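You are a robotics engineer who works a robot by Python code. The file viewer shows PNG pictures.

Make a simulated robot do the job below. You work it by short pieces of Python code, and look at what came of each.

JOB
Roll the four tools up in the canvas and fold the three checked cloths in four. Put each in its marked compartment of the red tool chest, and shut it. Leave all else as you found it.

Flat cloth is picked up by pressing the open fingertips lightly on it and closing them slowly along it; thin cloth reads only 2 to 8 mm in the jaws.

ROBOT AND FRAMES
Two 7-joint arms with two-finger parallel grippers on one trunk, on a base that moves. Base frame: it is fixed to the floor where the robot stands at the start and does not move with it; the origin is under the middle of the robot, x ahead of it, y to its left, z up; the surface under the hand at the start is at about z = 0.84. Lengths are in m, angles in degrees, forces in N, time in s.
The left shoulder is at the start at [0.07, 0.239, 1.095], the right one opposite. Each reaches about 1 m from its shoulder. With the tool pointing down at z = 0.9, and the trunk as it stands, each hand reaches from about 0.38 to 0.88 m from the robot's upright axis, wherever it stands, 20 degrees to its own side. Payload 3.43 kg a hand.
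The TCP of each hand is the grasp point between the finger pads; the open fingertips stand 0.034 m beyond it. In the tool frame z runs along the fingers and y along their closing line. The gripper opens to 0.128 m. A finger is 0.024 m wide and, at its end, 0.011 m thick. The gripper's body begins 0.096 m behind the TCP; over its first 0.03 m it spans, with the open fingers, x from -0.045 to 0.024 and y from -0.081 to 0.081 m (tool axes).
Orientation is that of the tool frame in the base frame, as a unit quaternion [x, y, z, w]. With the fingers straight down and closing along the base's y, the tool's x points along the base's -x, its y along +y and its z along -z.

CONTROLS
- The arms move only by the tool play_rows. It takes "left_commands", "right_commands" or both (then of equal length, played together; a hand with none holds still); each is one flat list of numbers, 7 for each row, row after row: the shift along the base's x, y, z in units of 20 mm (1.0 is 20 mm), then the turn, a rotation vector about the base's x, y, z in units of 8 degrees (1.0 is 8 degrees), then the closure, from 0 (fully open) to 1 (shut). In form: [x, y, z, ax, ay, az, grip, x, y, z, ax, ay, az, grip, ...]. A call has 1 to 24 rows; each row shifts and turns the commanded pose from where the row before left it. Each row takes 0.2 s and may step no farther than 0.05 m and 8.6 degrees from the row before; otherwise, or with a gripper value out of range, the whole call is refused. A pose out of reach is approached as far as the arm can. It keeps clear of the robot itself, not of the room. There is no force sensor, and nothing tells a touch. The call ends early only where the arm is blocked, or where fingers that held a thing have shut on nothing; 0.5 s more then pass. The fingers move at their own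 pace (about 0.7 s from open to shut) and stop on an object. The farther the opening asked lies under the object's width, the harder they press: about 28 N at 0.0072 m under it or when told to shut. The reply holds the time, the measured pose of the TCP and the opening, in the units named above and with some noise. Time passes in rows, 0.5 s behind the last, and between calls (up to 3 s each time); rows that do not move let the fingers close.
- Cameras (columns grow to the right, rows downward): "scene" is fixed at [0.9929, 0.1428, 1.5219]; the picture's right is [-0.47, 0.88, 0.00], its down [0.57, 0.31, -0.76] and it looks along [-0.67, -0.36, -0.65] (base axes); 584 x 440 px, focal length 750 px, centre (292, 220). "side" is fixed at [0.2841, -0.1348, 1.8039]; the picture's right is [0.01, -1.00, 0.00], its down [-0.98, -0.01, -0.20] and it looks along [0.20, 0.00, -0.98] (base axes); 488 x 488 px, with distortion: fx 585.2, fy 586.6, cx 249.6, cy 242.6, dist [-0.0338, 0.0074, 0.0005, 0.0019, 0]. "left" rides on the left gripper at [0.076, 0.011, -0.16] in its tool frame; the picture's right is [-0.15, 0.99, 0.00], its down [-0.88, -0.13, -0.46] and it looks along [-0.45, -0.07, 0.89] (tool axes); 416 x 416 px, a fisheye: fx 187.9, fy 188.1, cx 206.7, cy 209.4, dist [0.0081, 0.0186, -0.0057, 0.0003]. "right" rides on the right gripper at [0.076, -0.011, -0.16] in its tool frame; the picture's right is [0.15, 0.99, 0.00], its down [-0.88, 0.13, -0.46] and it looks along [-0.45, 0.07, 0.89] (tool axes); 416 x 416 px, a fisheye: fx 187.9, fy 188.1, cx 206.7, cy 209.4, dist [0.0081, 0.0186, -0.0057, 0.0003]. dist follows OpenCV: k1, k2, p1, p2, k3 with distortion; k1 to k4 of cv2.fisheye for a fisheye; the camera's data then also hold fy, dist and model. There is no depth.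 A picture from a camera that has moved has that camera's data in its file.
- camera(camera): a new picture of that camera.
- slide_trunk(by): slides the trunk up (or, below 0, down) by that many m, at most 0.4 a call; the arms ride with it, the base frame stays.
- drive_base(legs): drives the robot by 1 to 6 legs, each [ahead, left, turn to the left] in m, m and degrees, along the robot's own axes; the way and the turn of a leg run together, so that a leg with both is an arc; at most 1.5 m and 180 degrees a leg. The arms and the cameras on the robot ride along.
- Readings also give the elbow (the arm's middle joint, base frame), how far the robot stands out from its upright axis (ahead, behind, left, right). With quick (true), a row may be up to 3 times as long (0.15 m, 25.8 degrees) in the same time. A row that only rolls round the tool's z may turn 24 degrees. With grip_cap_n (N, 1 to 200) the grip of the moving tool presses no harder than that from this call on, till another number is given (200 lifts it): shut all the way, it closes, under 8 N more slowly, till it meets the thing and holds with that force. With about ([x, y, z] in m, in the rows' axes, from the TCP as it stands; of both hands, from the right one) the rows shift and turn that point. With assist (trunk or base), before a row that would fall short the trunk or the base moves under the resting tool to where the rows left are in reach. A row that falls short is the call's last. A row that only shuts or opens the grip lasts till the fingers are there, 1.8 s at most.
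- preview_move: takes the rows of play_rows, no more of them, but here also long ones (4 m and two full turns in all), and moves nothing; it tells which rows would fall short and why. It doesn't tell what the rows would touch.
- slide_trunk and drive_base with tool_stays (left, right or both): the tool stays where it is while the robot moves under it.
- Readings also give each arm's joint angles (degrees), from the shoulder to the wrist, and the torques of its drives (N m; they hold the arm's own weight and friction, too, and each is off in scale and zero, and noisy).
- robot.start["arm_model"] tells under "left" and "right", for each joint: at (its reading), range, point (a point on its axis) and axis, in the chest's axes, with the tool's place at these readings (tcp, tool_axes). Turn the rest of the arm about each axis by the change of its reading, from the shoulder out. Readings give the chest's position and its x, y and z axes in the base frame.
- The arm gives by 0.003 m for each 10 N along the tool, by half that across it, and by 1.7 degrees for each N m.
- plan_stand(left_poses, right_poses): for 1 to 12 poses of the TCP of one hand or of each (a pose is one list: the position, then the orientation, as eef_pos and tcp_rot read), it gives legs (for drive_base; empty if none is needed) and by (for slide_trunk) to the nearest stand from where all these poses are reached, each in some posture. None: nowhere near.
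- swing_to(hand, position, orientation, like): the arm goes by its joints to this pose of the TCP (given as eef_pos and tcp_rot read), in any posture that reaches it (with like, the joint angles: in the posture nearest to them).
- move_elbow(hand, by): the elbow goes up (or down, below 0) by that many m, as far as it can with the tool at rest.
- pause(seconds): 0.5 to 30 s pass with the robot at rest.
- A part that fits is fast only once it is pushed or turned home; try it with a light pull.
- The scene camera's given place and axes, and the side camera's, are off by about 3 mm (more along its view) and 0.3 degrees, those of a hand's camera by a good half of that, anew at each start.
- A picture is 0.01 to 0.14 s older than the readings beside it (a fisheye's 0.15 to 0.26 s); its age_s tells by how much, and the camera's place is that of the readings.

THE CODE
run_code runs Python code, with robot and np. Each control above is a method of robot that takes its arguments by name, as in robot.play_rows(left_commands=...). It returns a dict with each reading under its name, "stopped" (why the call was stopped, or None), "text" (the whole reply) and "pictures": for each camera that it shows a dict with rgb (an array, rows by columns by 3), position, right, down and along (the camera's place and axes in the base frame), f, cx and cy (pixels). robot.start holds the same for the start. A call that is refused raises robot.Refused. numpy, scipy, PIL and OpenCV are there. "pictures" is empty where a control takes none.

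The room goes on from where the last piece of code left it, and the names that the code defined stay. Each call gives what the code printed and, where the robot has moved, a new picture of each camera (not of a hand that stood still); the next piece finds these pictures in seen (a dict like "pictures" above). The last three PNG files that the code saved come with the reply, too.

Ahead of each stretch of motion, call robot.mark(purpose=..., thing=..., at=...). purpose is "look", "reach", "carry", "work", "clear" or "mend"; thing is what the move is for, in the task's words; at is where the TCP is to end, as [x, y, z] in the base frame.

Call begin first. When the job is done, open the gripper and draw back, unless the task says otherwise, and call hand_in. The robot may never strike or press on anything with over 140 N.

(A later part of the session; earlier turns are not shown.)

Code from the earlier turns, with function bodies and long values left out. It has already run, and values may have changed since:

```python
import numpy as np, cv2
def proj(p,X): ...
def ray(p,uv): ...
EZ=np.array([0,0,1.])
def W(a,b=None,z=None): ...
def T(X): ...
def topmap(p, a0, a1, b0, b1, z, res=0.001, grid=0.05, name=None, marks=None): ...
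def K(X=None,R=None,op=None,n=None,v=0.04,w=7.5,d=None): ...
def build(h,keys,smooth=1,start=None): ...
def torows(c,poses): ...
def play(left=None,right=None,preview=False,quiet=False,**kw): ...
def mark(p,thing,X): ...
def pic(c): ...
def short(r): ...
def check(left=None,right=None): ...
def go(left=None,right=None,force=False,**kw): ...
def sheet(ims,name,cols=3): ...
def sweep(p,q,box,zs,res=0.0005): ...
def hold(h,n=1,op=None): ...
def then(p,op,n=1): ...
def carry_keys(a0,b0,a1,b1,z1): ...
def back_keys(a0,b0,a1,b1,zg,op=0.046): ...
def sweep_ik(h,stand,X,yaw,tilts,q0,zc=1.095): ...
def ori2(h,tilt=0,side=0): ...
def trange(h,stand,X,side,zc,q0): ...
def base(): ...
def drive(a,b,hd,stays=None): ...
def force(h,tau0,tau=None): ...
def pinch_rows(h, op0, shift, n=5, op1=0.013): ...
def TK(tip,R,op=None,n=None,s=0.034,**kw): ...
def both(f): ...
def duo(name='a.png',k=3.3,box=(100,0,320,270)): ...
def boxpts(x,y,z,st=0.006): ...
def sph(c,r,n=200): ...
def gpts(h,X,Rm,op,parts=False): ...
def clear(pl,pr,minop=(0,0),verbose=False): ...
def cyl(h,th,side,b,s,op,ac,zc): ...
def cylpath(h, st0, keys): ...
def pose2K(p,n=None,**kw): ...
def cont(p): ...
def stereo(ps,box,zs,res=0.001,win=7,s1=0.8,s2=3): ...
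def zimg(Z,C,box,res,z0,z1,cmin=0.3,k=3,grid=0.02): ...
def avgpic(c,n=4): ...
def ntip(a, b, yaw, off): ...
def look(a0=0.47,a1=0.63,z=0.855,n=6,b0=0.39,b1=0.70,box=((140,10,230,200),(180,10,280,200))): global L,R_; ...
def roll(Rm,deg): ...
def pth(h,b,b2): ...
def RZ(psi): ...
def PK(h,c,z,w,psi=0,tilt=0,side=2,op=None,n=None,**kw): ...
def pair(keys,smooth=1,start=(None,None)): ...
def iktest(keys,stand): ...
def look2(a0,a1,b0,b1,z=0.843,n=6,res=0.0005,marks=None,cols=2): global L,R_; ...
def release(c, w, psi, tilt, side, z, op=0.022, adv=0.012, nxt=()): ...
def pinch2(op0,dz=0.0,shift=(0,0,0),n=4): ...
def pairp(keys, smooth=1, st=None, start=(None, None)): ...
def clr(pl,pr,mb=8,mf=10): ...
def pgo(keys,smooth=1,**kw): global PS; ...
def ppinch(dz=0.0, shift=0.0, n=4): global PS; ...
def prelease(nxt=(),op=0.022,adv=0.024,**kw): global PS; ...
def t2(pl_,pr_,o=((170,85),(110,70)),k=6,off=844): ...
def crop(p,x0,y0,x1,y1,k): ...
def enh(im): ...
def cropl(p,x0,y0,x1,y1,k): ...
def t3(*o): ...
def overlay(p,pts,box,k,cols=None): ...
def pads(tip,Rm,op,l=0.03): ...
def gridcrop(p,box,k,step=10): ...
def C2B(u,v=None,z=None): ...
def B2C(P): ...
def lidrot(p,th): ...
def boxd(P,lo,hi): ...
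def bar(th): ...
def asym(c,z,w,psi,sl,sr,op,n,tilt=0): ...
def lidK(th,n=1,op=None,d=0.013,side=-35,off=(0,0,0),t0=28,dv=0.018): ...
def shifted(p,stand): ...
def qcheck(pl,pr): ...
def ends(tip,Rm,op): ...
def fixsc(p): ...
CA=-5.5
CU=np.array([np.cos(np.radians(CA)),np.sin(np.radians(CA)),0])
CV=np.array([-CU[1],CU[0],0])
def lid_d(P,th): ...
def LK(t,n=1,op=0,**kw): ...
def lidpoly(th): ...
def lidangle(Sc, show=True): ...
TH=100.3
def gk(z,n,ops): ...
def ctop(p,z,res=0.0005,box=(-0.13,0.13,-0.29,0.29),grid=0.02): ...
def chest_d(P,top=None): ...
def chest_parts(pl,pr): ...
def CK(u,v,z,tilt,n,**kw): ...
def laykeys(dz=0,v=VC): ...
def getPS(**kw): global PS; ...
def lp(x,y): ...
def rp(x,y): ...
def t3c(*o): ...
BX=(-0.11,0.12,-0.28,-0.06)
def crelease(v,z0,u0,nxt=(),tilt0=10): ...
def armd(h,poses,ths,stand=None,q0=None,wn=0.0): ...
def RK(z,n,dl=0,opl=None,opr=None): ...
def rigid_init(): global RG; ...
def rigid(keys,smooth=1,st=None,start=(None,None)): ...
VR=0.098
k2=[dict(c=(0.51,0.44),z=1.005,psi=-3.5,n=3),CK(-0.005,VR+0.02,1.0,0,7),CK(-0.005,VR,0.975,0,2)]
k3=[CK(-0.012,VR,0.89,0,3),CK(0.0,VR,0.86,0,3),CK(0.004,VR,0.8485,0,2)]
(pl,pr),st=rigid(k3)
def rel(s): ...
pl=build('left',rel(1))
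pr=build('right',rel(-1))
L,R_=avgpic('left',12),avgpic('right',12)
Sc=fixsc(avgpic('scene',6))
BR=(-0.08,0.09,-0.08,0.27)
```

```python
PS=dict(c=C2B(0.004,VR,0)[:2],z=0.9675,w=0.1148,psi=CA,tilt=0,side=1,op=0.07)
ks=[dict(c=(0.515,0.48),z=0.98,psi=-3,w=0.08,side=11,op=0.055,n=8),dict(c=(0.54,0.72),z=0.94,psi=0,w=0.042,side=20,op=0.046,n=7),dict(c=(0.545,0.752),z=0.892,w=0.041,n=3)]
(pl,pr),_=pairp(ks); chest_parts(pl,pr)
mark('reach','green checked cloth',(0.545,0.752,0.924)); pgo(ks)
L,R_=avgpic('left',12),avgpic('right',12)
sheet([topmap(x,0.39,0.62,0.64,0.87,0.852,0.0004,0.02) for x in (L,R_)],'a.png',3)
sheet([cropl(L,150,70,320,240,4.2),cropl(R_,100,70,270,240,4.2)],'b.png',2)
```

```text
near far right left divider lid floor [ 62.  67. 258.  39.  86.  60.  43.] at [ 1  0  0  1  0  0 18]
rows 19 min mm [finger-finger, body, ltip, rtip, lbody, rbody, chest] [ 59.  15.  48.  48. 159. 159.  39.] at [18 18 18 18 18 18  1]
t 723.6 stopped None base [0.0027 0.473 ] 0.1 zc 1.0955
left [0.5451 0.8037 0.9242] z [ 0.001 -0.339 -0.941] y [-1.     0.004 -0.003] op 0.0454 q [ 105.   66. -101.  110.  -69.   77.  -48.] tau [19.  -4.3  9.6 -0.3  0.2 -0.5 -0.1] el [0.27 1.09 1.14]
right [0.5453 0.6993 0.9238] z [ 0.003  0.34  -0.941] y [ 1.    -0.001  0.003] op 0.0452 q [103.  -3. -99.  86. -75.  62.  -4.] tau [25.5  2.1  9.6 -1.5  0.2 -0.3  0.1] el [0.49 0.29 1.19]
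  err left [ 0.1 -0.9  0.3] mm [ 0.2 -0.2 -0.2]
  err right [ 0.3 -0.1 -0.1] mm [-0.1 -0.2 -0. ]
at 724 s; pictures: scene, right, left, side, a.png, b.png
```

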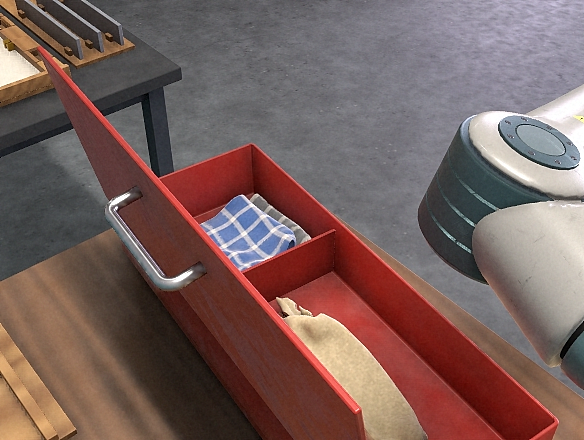

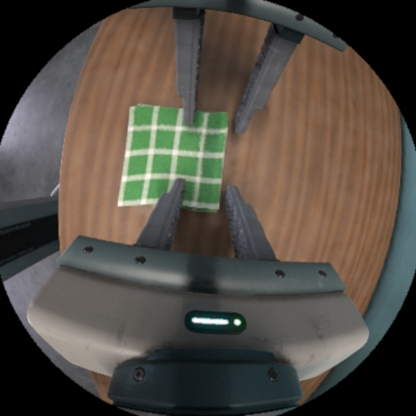

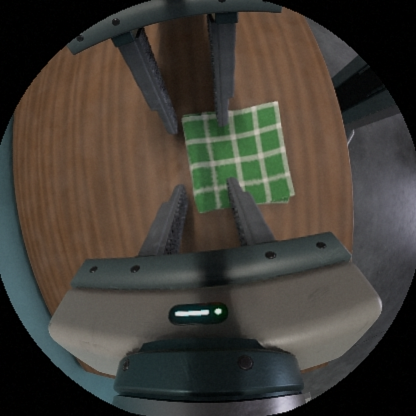

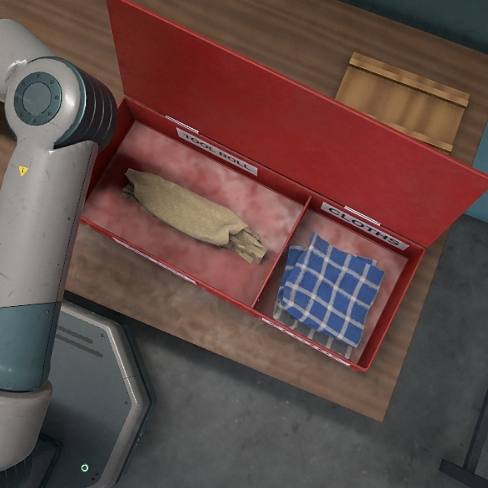

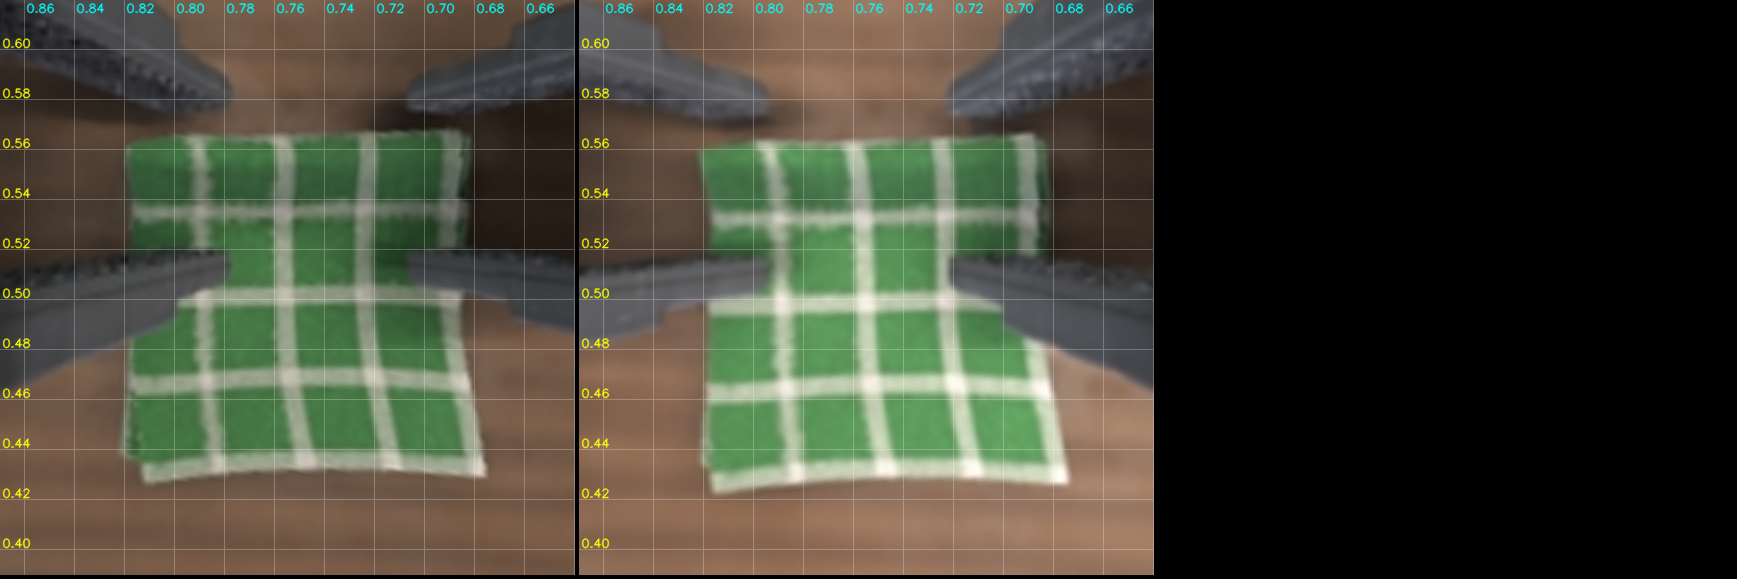

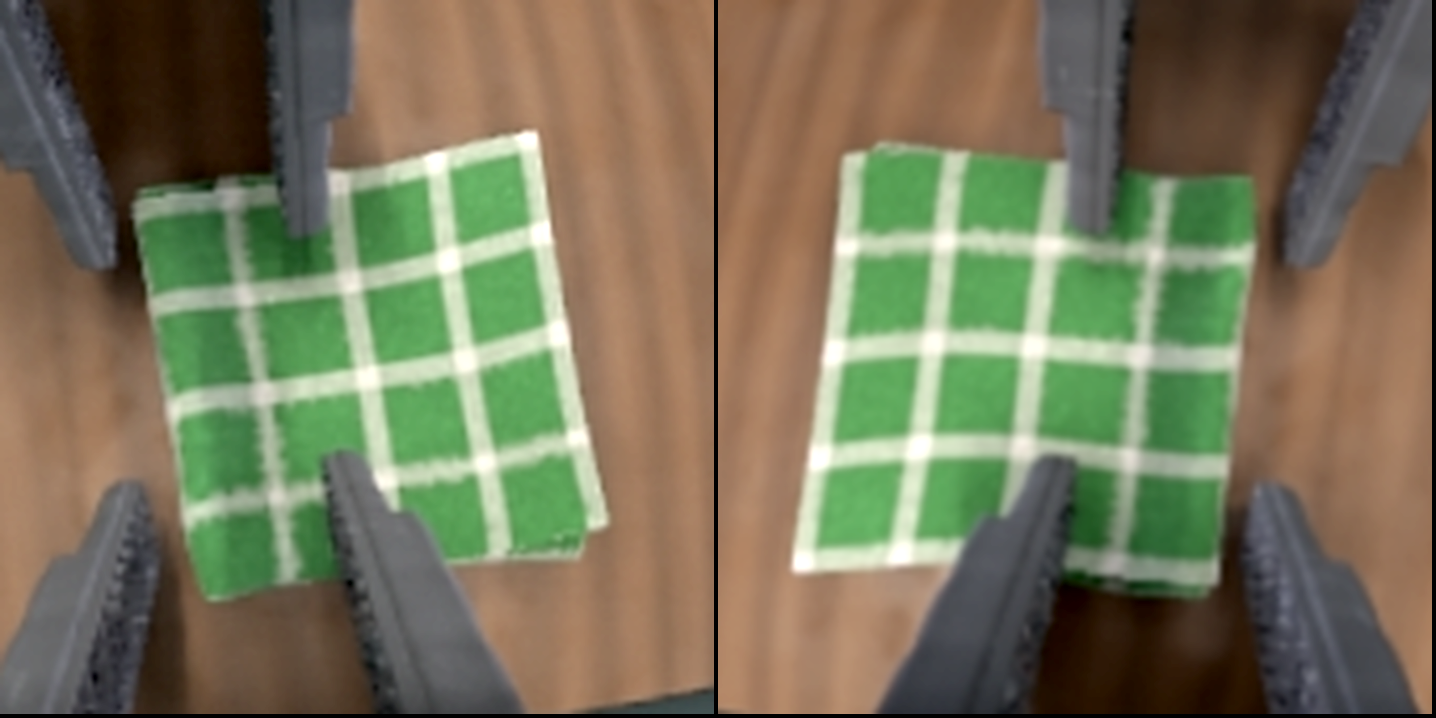

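```python
mark('reach','green checked cloth',(0.549,0.752,0.878))
pgo([dict(c=(0.5487,0.752),z=0.861,psi=2,op=0.043,n=3),dict(z=0.8462,n=2)])
ppinch(n=7)
L,R_=avgpic('left',8),avgpic('right',8)
sheet([cropl(L,150,70,320,240,4.2),cropl(R_,100,70,270,240,4.2)],'b.png',2)
```

```text
rows 6 min mm [finger-finger, body, ltip, rtip, lbody, rbody, chest] [ 59.  15.   2.   2. 113. 113. 246.] at [2 2 5 5 5 5 5]
t 725.2 stopped None base [0.0027 0.473 ] 0.1 zc 1.0957
left [0.547  0.8037 0.8791] z [ 0.01  -0.342 -0.939] y [-0.999 -0.033  0.002] op 0.0424 q [ 100.   66. -102.  110.  -73.   72.  -47.] tau [18.8 -1.6  8.2 -0.1  0.1 -0.3 -0.1] el [0.27 1.09 1.13]
right [0.5507 0.6992 0.8804] z [-0.005  0.344 -0.939] y [0.999 0.035 0.007] op 0.042 q [ 100.   -3. -101.   85.  -78.   59.   -6.] tau [23.6  1.4  8.4 -1.   0.3  0.1 -0.1] el [0.49 0.29 1.16]
  err left [ 0.1 -0.9  1. ] mm [-0.   0.1 -0.1]
  err right [ 0.1 -0.2  2.3] mm [ 0.1 -0.4 -0. ]
t 728.2 stopped None base [0.0027 0.473 ] 0.1 zc 1.0955
left [0.547  0.8042 0.8793] z [ 0.017 -0.347 -0.938] y [-0.999 -0.037 -0.004] op 0.0104 q [ 100.   66. -102.  110.  -73.   72.  -47.] tau [17.5 -1.   8.8 -1.  -0.2  0.1 -0.2] el [0.27 1.09 1.12]
right [0.5516 0.6995 0.8802] z [-0.012  0.346 -0.938] y [ 0.999  0.033 -0.001] op 0.0099 q [  99.   -3. -101.   85.  -77.   59.   -7.] tau [23.4  1.4  7.5 -0.3  0.3  0.4  0. ] el [0.49 0.29 1.16]
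  err left [ 0.1 -0.4  1.2] mm [-0.3 -0.3  0.1]
  err right [1.1 0.1 2.1] mm [ 0.3  0.  -0.1]
at 728 s; pictures: scene, right, left, side, b.png
```

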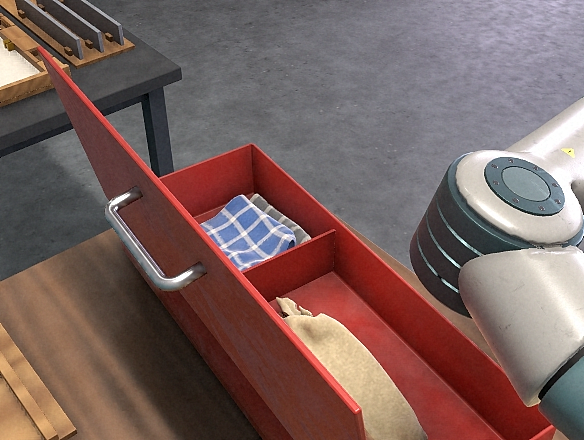

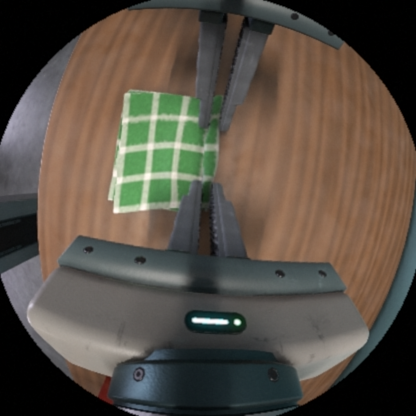

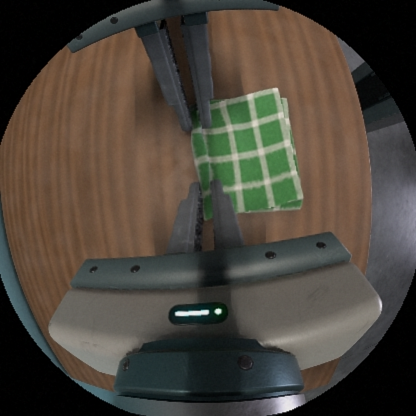

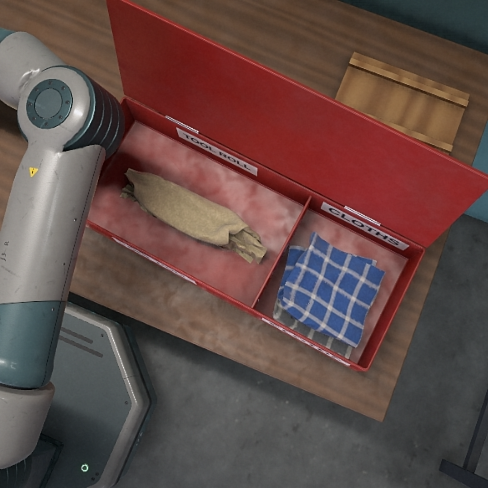

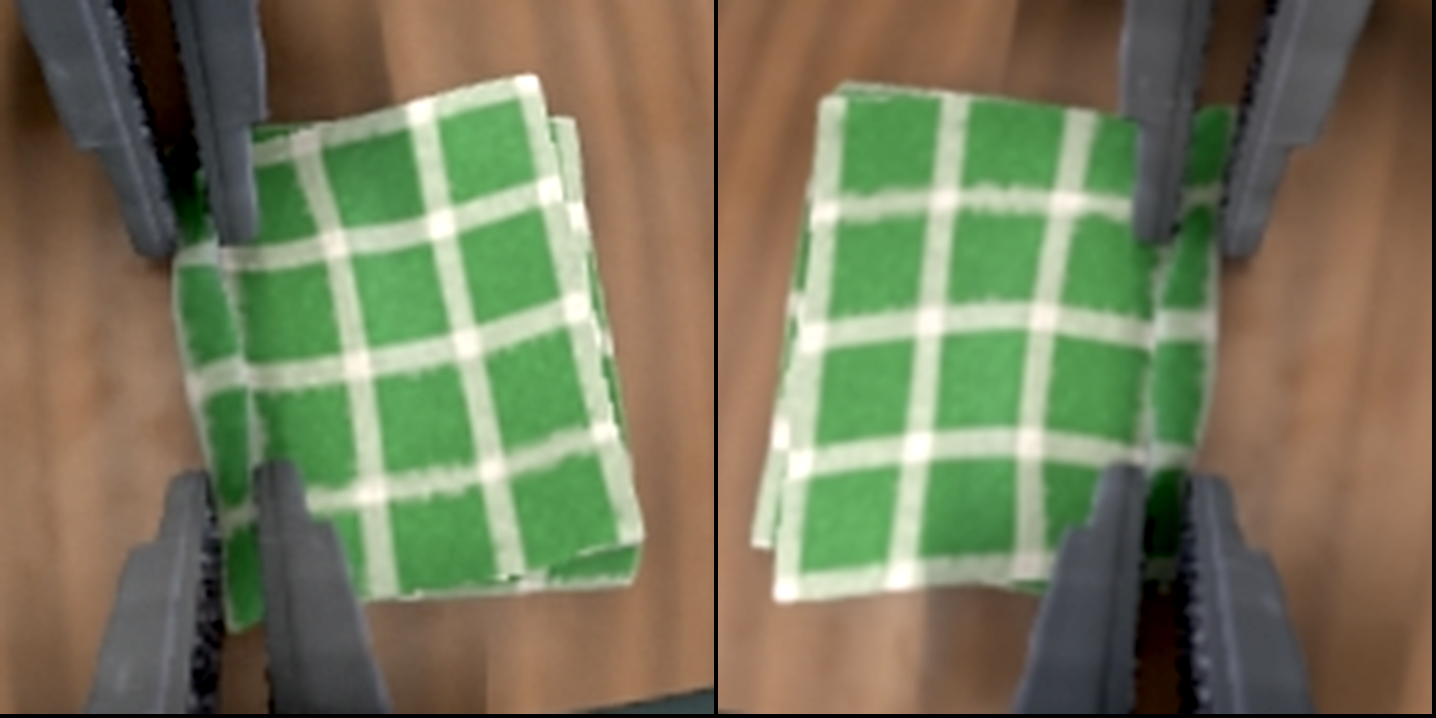

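```python
mark('mend','green checked cloth',(0.548,0.752,0.878))
PS['op']=0.0101
(pl,pr),st=pairp([dict(op=0.016,n=1),dict(op=0.018,z=0.856,n=2),dict(c=(0.5487,0.752),op=0.035,n=2),dict(z=0.8465,n=2),dict(n=1)],smooth=0)
clr(pl,pr); go(pl,pr,quiet=True); PS=st
L,R_=avgpic('left',4),avgpic('right',4)
sheet([cropl(L,150,70,320,240,4.2),cropl(R_,100,70,270,240,4.2)],'a.png',2)
ppinch(n=6)
L,R_=avgpic('left',8),avgpic('right',8)
sheet([cropl(L,150,70,320,240,4.2),cropl(R_,100,70,270,240,4.2)],'b.png',2)
```

```text
rows 8 min mm [finger-finger, body, ltip, rtip, lbody, rbody, chest] [ 59.  15.   2.   2. 113. 113. 246.] at [0 0 0 0 0 0 0]
t 733.7 stopped None base [0.0027 0.473 ] 0.1 zc 1.0931
left [0.5469 0.8034 0.8794] z [ 0.016 -0.341 -0.94 ] y [-0.999 -0.035 -0.004] op 0.0116 q [ 102.   66. -104.  110.  -72.   71.  -47.] tau [18.7 -1.6  8.9 -1.  -0.3 -0.3 -0.1] el [0.27 1.09 1.13]
right [0.5511 0.7    0.8809] z [-0.011  0.348 -0.938] y [0.999 0.036 0.001] op 0.0042 q [  99.   -3. -100.   85.  -77.   60.   -7.] tau [23.8  2.   7.5 -0.5  0.2  0.4  0. ] el [0.49 0.29 1.16]
  err left [ 0.  -1.2  1. ] mm [ 0.  -0.2  0. ]
  err right [0.6 0.6 2.5] mm [ 0.4 -0.   0. ]
at 734 s; pictures: scene, right, side, a.png, b.png
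```

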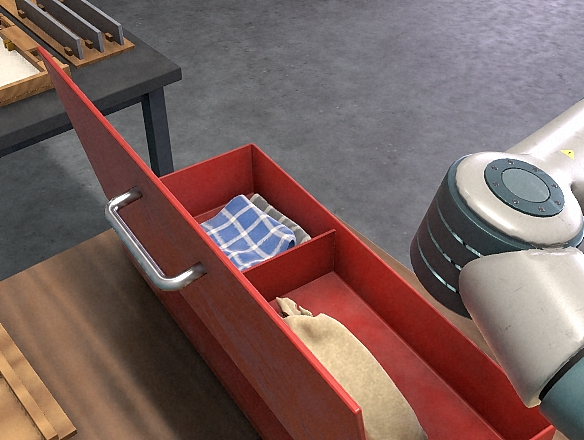

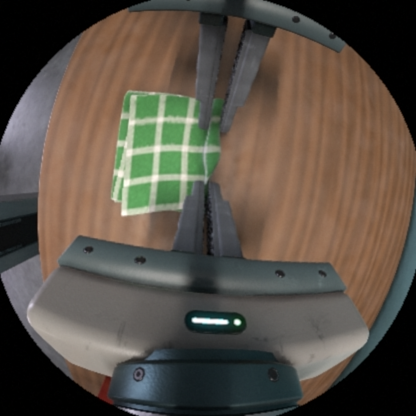

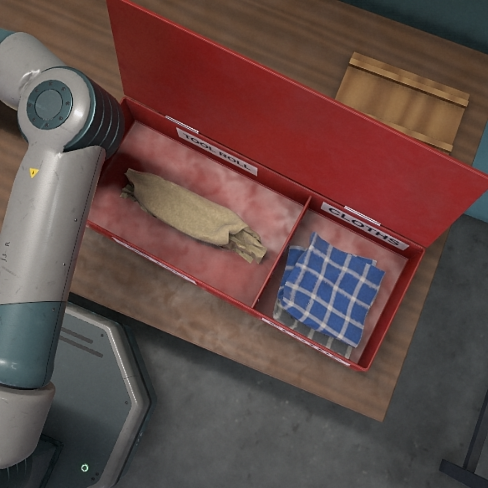

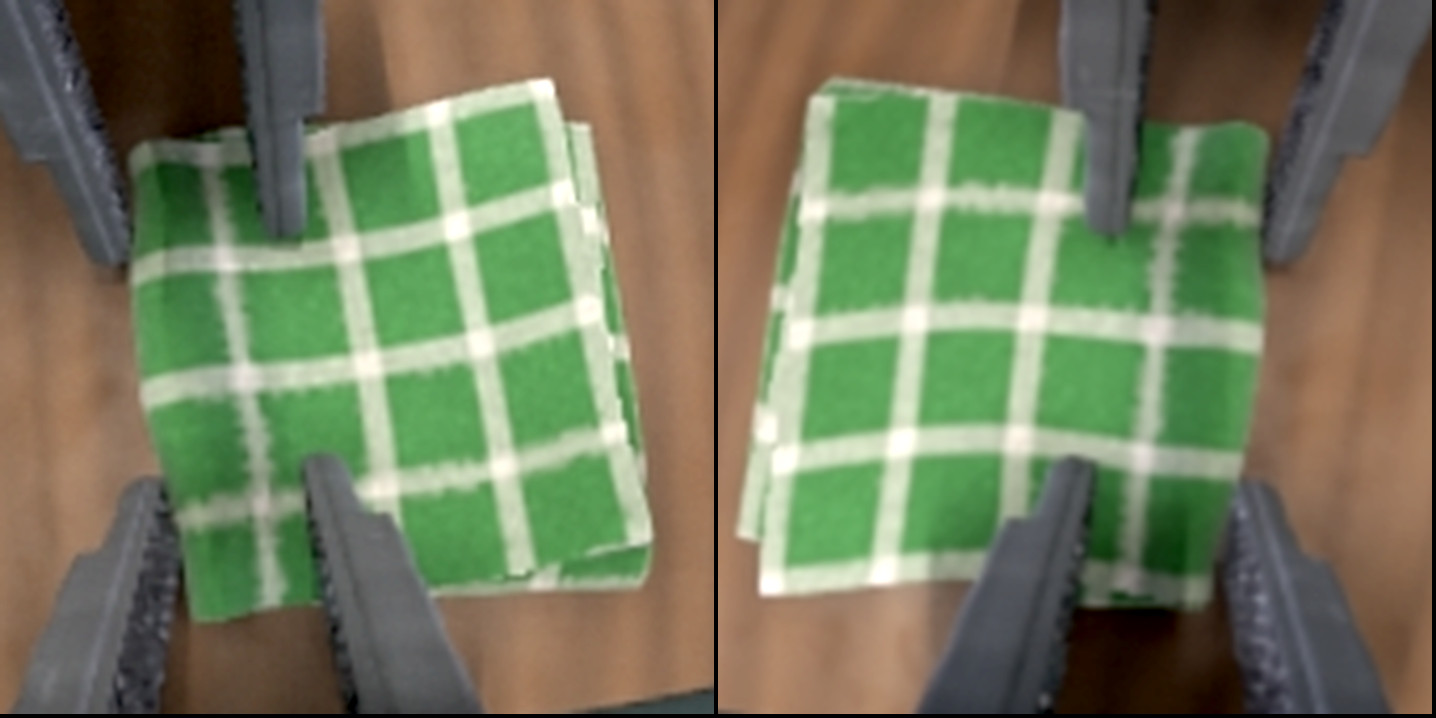

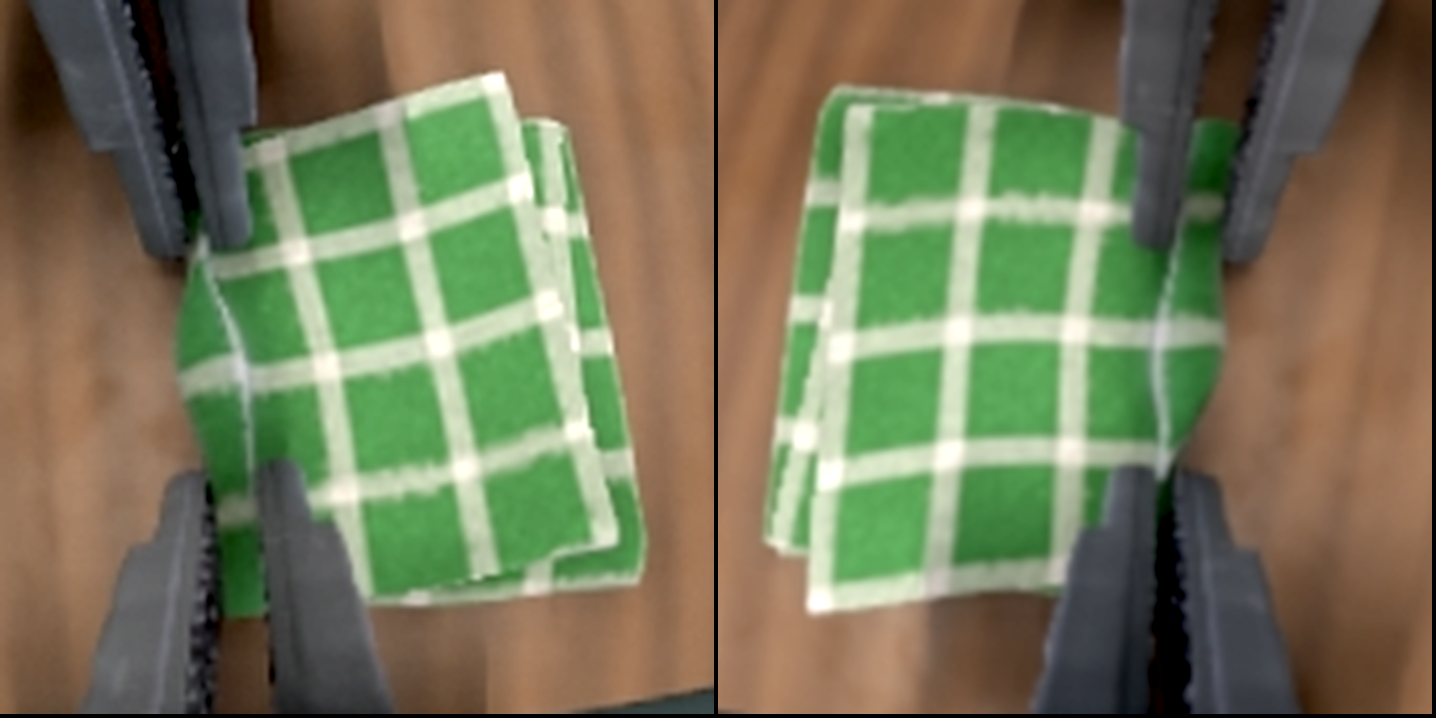

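```python
mark('carry','green checked cloth',(0.52,0.75,0.97))
pgo([dict(c=(0.525,0.75),z=0.935,psi=1,tilt=0,n=4)])
L,R_=avgpic('left',8),avgpic('right',8)
sheet([cropl(L,150,70,320,240,4.2),cropl(R_,100,70,270,240,4.2)],'b.png',2)
```

```text
rows 5 min mm [finger-finger, body, ltip, rtip, lbody, rbody, chest] [ 59.  15.  13.  13. 124. 124. 248.] at [1 2 0 0 0 0 0]
t 735.1 stopped None base [0.0027 0.473 ] 0.1 zc 1.0944
left [0.524  0.8022 0.9665] z [ 0.01  -0.346 -0.938] y [-1.    -0.022 -0.003] op 0.0106 q [109.  68. -99. 113. -66.  81. -44.] tau [18.4 -3.6  9.7 -1.2  0.1  0.1 -0.2] el [0.26 1.1  1.15]
right [0.5265 0.6979 0.9665] z [-0.004  0.343 -0.939] y [1.    0.013 0.001] op 0.004 q [107.  -2. -96.  88. -72.  64.  -3.] tau [25.3  3.7  9.5 -2.5  0.3  0.4  0. ] el [0.48 0.28 1.22]
  err left [-0.  -0.4 -0.4] mm [-0.3 -0.2  0.2]
  err right [ 0.6  0.6 -0.4] mm [ 0.1 -0.  -0.3]
at 735 s; pictures: scene, right, left, side, b.png
```

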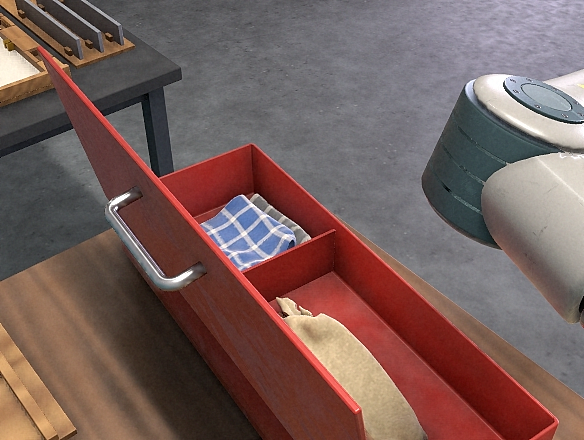

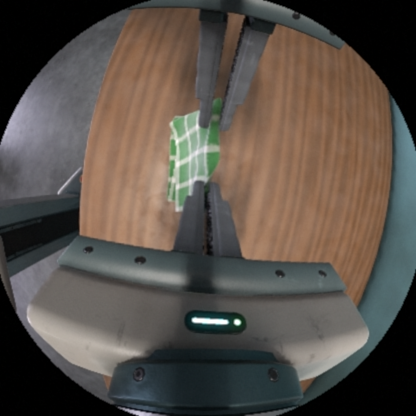

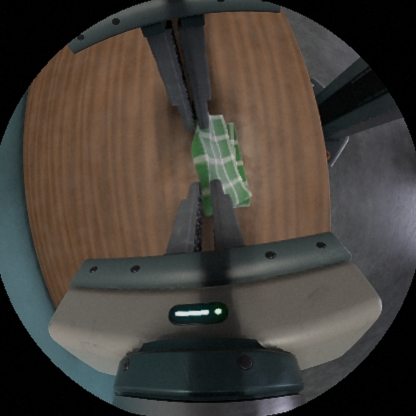

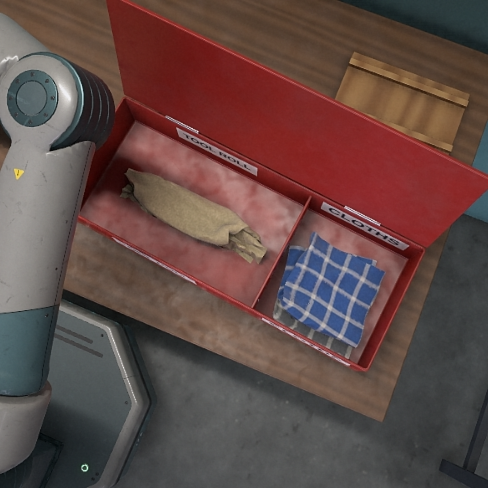

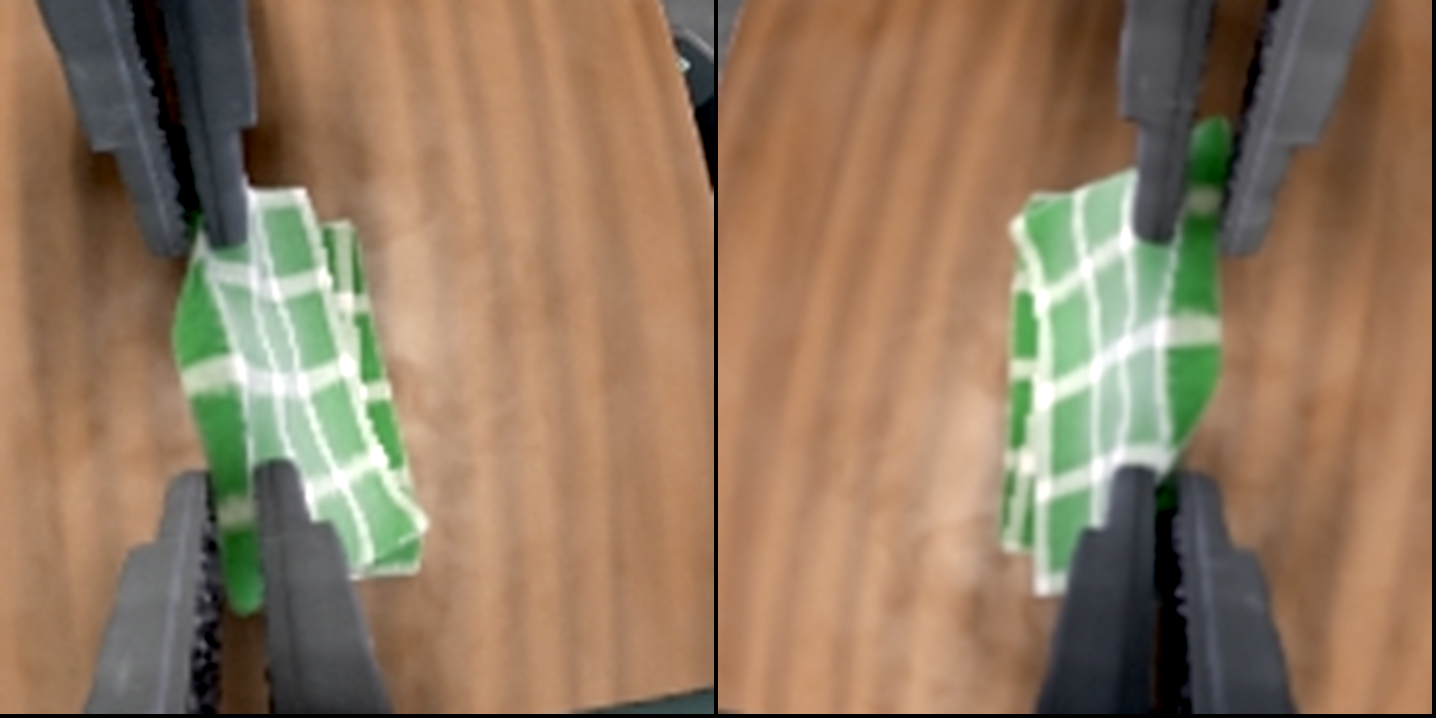

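```python
ks=[dict(c=(0.51,0.72),z=1.04,psi=-1,tilt=2,n=4),dict(c=(0.50,0.56),z=1.09,psi=-4,tilt=4,n=5),dict(c=(0.495,0.33),z=1.09,psi=CA,tilt=4,n=6)]
(pl,pr),_=pairp(ks); chest_parts(pl,pr)
mark('carry','green checked cloth',C2B(-0.02,-0.168,1.12)); pgo(ks)
drive(0.0,0.25,0); getPS(tilt=4,side=20,op=0); PS['w']=0.041
L,R_=avgpic('left',8),avgpic('right',8); Sc=fixsc(avgpic('scene',6)); S=avgpic('side',6)
sheet([cropl(L,150,70,320,240,4.2),cropl(R_,100,70,270,240,4.2)],'b.png',2)
c=proj(Sc,W(*PS['c'],1.03)).astype(int); print(c)
sheet([gridcrop(Sc,(c[0]-100,max(0,c[1]-120),c[0]+100,c[1]+120),4,20)],'a.png',1)
```

```text
near far right left divider lid floor [164. 193. 468. 154. 323. 120.  99.] at [13 15 15 13 15 15  0]
rows 16 min mm [finger-finger, body, ltip, rtip, lbody, rbody, chest] [ 59.  15. 104. 104. 215. 215. 120.] at [ 8  4  0  0  0  0 15]
t 739.1 stopped None base [0.0027 0.473 ] 0.1 zc 1.0947
left [0.4976 0.3804 1.1224] z [ 0.031 -0.35  -0.936] y [-0.993  0.097 -0.069] op 0.0106 q [122.  16. -91. 101. -58.  71. -11.] tau [24.6  3.2  8.1 -4.4 -0.2  0.3  0. ] el [0.43 0.8  1.32]
right [0.4877 0.2762 1.1211] z [ 0.094  0.337 -0.937] y [ 0.994 -0.092  0.066] op 0.004 q [120.  53. -86. 117. -59.  85. -17.] tau [17.9 -4.5  7.4 -3.3 -0.1  0.7 -0. ] el [ 0.32 -0.09  1.24]
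  err left [-0.2 -2.2  0.5] mm [-0.2  0.  -0.1]
  err right [ 0.  -1.6 -0.8] mm [0.1 0.2 0.2]
t 741.5 stopped None base [0.0009 0.2461] 0.0 zc 1.0947
left [0.4945 0.154  1.1221] z [ 0.035 -0.348 -0.937] y [-0.992  0.098 -0.073] op 0.0106 q [122.  16. -91. 101. -59.  71. -11.] tau [25.5  4.9  7.9 -3.9 -0.2  0.4 -0.1] el [0.43 0.57 1.32]
right [0.4849 0.0498 1.1207] z [ 0.093  0.339 -0.936] y [ 0.994 -0.092  0.066] op 0.004 q [120.  53. -86. 117. -59.  85. -17.] tau [17.5 -6.1  8.1 -3.6 -0.   0.5  0.1] el [ 0.31 -0.31  1.24]
{'c': array([0.4919, 0.1017]), 'z': np.float64(1.0895605032108833), 'w': np.float64(0.04060936742841818), 'psi': np.float64(-5.438209285285075), 'tilt': 4, 'side': 20, 'op': 0}
[323 229]
at 742 s; pictures: scene, right, left, side, b.png, a.png
```

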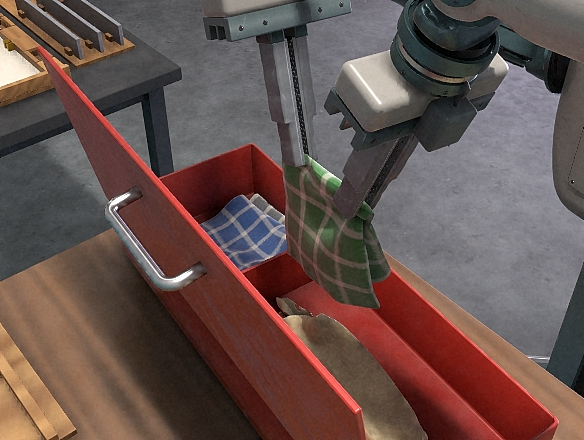

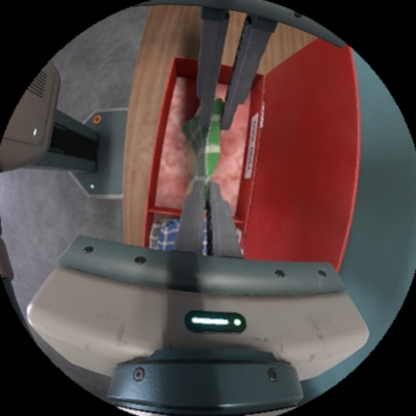

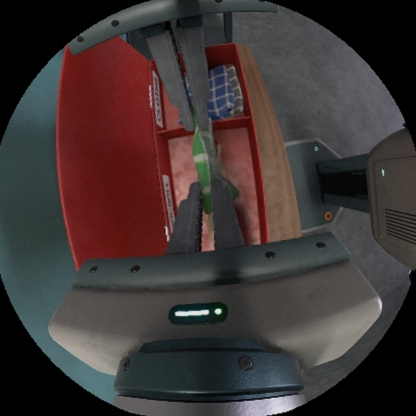

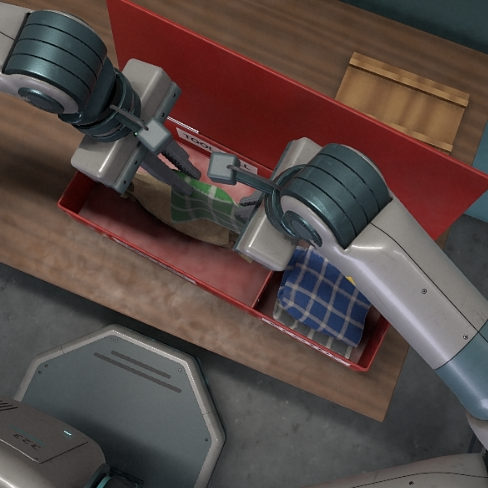

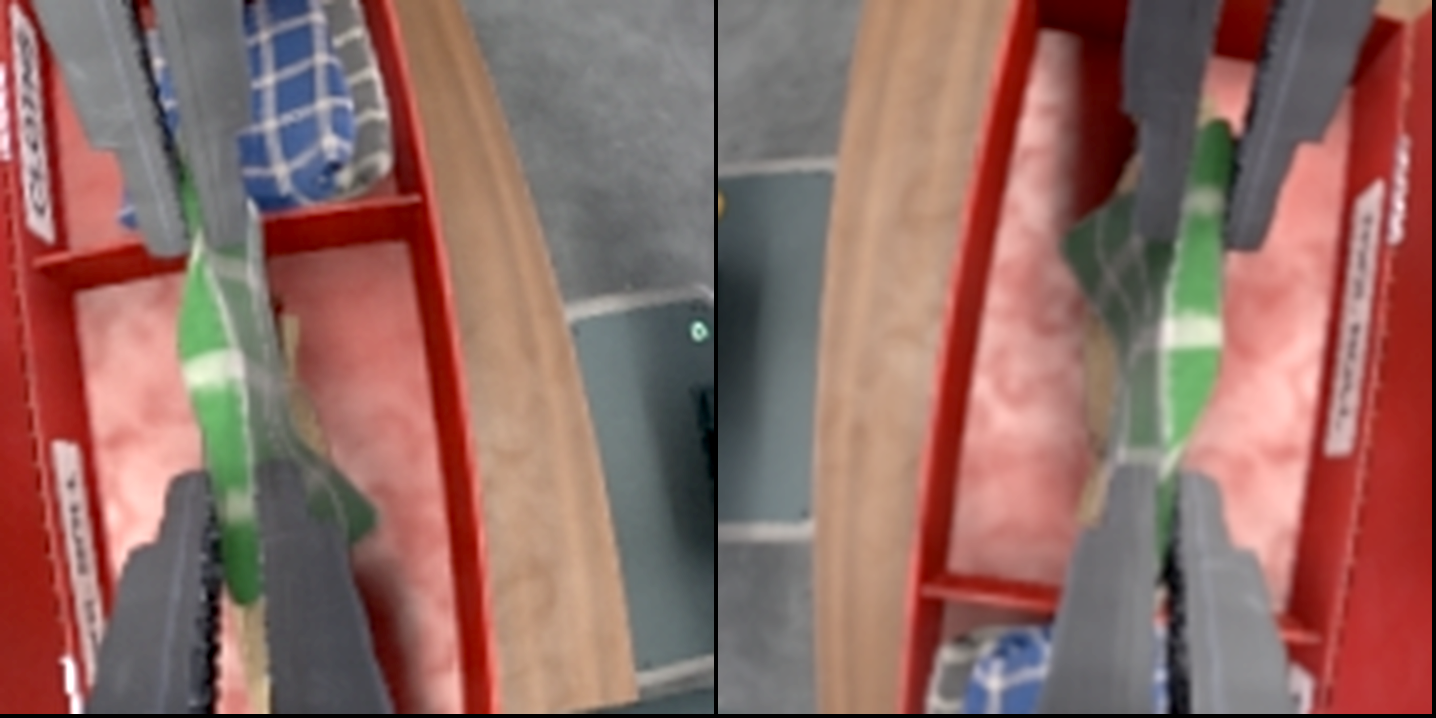

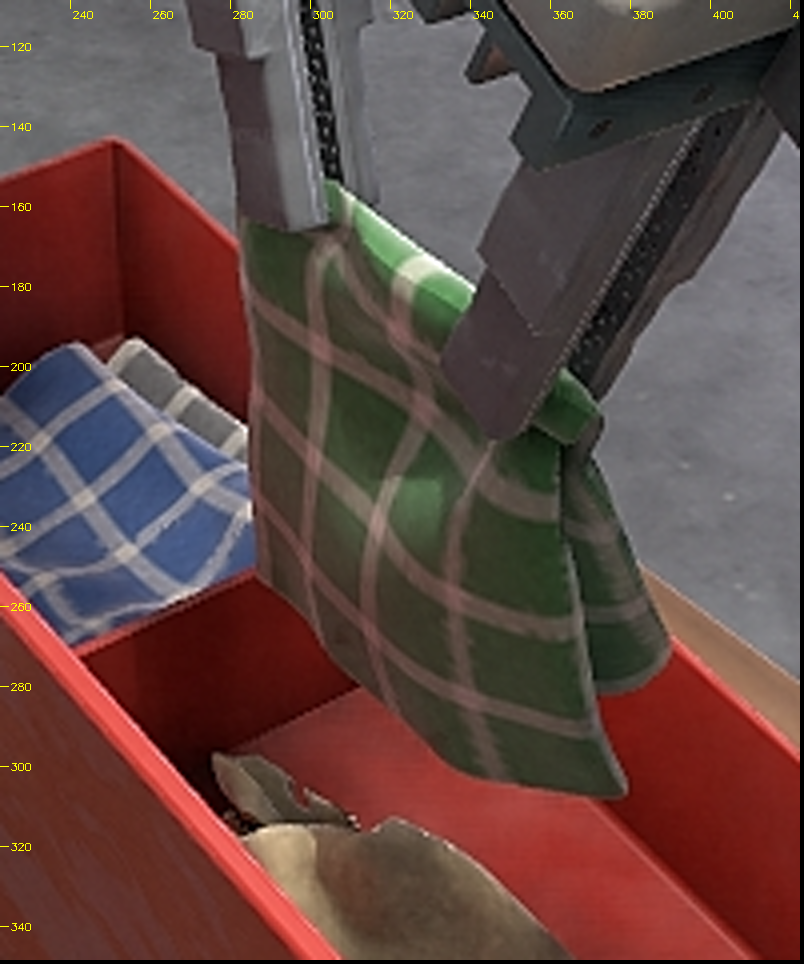

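```python
def onv(p,uv,v):
    o,d=ray(p,uv); o=B2C(T(o)); d=np.array([T(d)@CU,T(d)@CV,d[2]]); return (o+d*(v-o[1])/d[1]).round(4)
cc=B2C(np.r_[PS['c'],PS['z']]); print('tips',cc)
for dv in (0.065,0.075): print(onv(Sc,(378.5,307),cc[1]+dv),onv(Sc,(390,272),cc[1]+dv))
for dv in (-0.06,-0.07): print(onv(Sc,(287,252),cc[1]+dv))
t3c((Sc,(390,272)),(L,(150+377/4.2,70+522/4.2)),(R_,(100+(1062-718)/4.2,70+237/4.2)))
sheet([ctop(x,z,0.0005,BX) for z in (0.875,0.89) for x in (S,Sc)],'a.png',2)
```

```text
tips [-0.0038  0.024   1.0896]
[-0.0261  0.089   0.9634] [-0.0363  0.089   1.007 ]
[-0.0165  0.099   0.9785] [-0.0264  0.099   1.0208]
[-0.0001 -0.036   0.9549]
[-0.0068 -0.046   0.9435]
[-0.0459  0.0799  0.9946] [0.0007, 0.0018, 0.0025]
at 742 s; pictures: a.png
```

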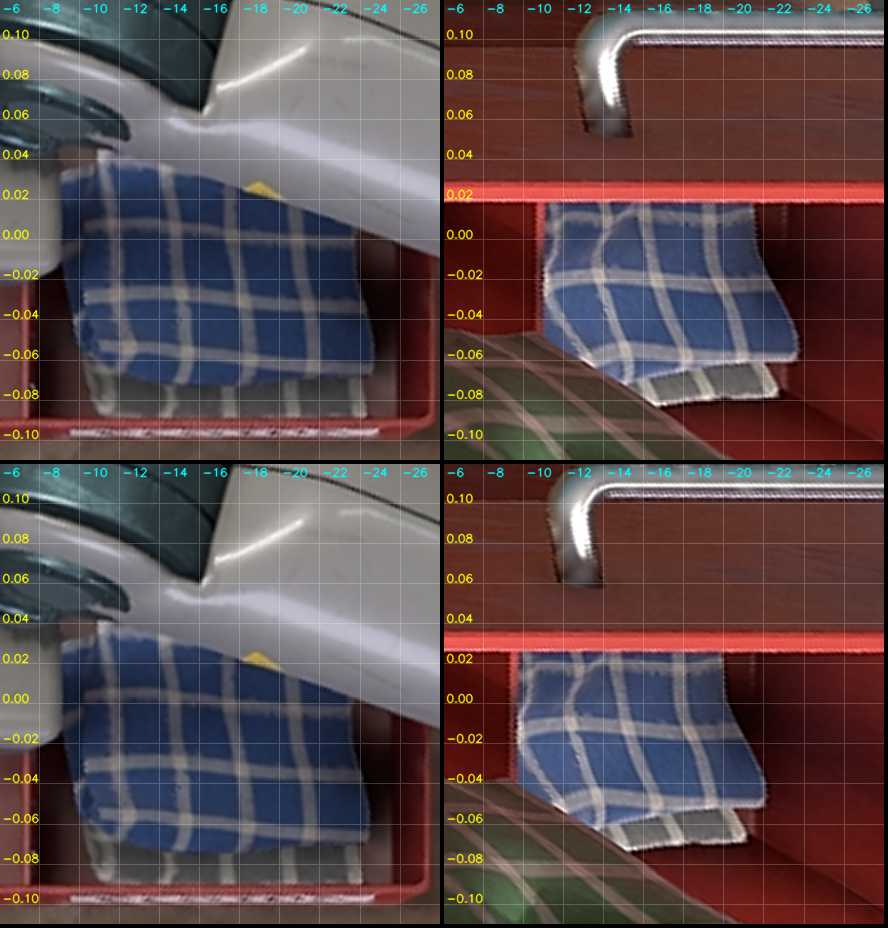

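```python
VN=-0.170
ks=[CK(-0.03,VN+0.02,1.085,2,5),CK(-0.04,VN,1.03,0,3),CK(-0.055,VN,1.0,-2,3),CK(-0.008,VN,0.974,2,3),CK(0.037,VN,0.916,9,4),CK(0.057,VN,0.882,13,3)]
(pl,pr),_=pairp(ks); chest_parts(pl,pr); print(armd('right',pr,[TH]*len(pr))[:,3].min(),armd('left',pl,[TH]*len(pr))[:,3].min())
mark('carry','green checked cloth',C2B(0.05,VN,0.913)); pgo(ks)
L,R_=avgpic('left',8),avgpic('right',8); Sc=fixsc(avgpic('scene',4))
sheet([cropl(L,150,70,350,250,3.6),cropl(R_,70,70,270,250,3.6)],'b.png',2)
sheet([ctop(x,0.872,0.0004,BX) for x in (L,R_)],'a.png',2)
```

```text
near far right left divider lid floor [ 68.  37.  18. 256.  24.  18.  31.] at [21 21 21  0 21 21 21]
87.8181815394245 83.53018761526471
rows 22 min mm [finger-finger, body, ltip, rtip, lbody, rbody, chest] [ 59.  15.  36.  36. 136. 136.  18.] at [ 0  1 21 21 21 21 21]
t 747.0 stopped None base [0.0009 0.2461] 0.0 zc 1.095
left [ 0.5313 -0.0435  0.9133] z [ 0.176 -0.366 -0.914] y [-0.97   0.095 -0.225] op 0.0104 q [ 111.  -12. -109.   86.  -80.   49.   -0.] tau [25.6  6.3  8.1 -3.4 -0.3  0.  -0. ] el [0.46 0.37 1.24]
right [ 0.5211 -0.147   0.913 ] z [ 0.237  0.322 -0.917] y [ 0.972 -0.09   0.219] op 0.004 q [101.  79. -96. 118. -80.  70. -49.] tau [12.5 -3.8  9.1 -1.2 -0.2  0.   0.1] el [ 0.18 -0.41  1.11]
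  err left [-0.4  0.6  0.2] mm [-0.3  0.  -0.1]
  err right [-0.5  1.9 -0.1] mm [0.  0.3 0.2]
at 747 s; pictures: scene, right, left, side, b.png, a.png
```

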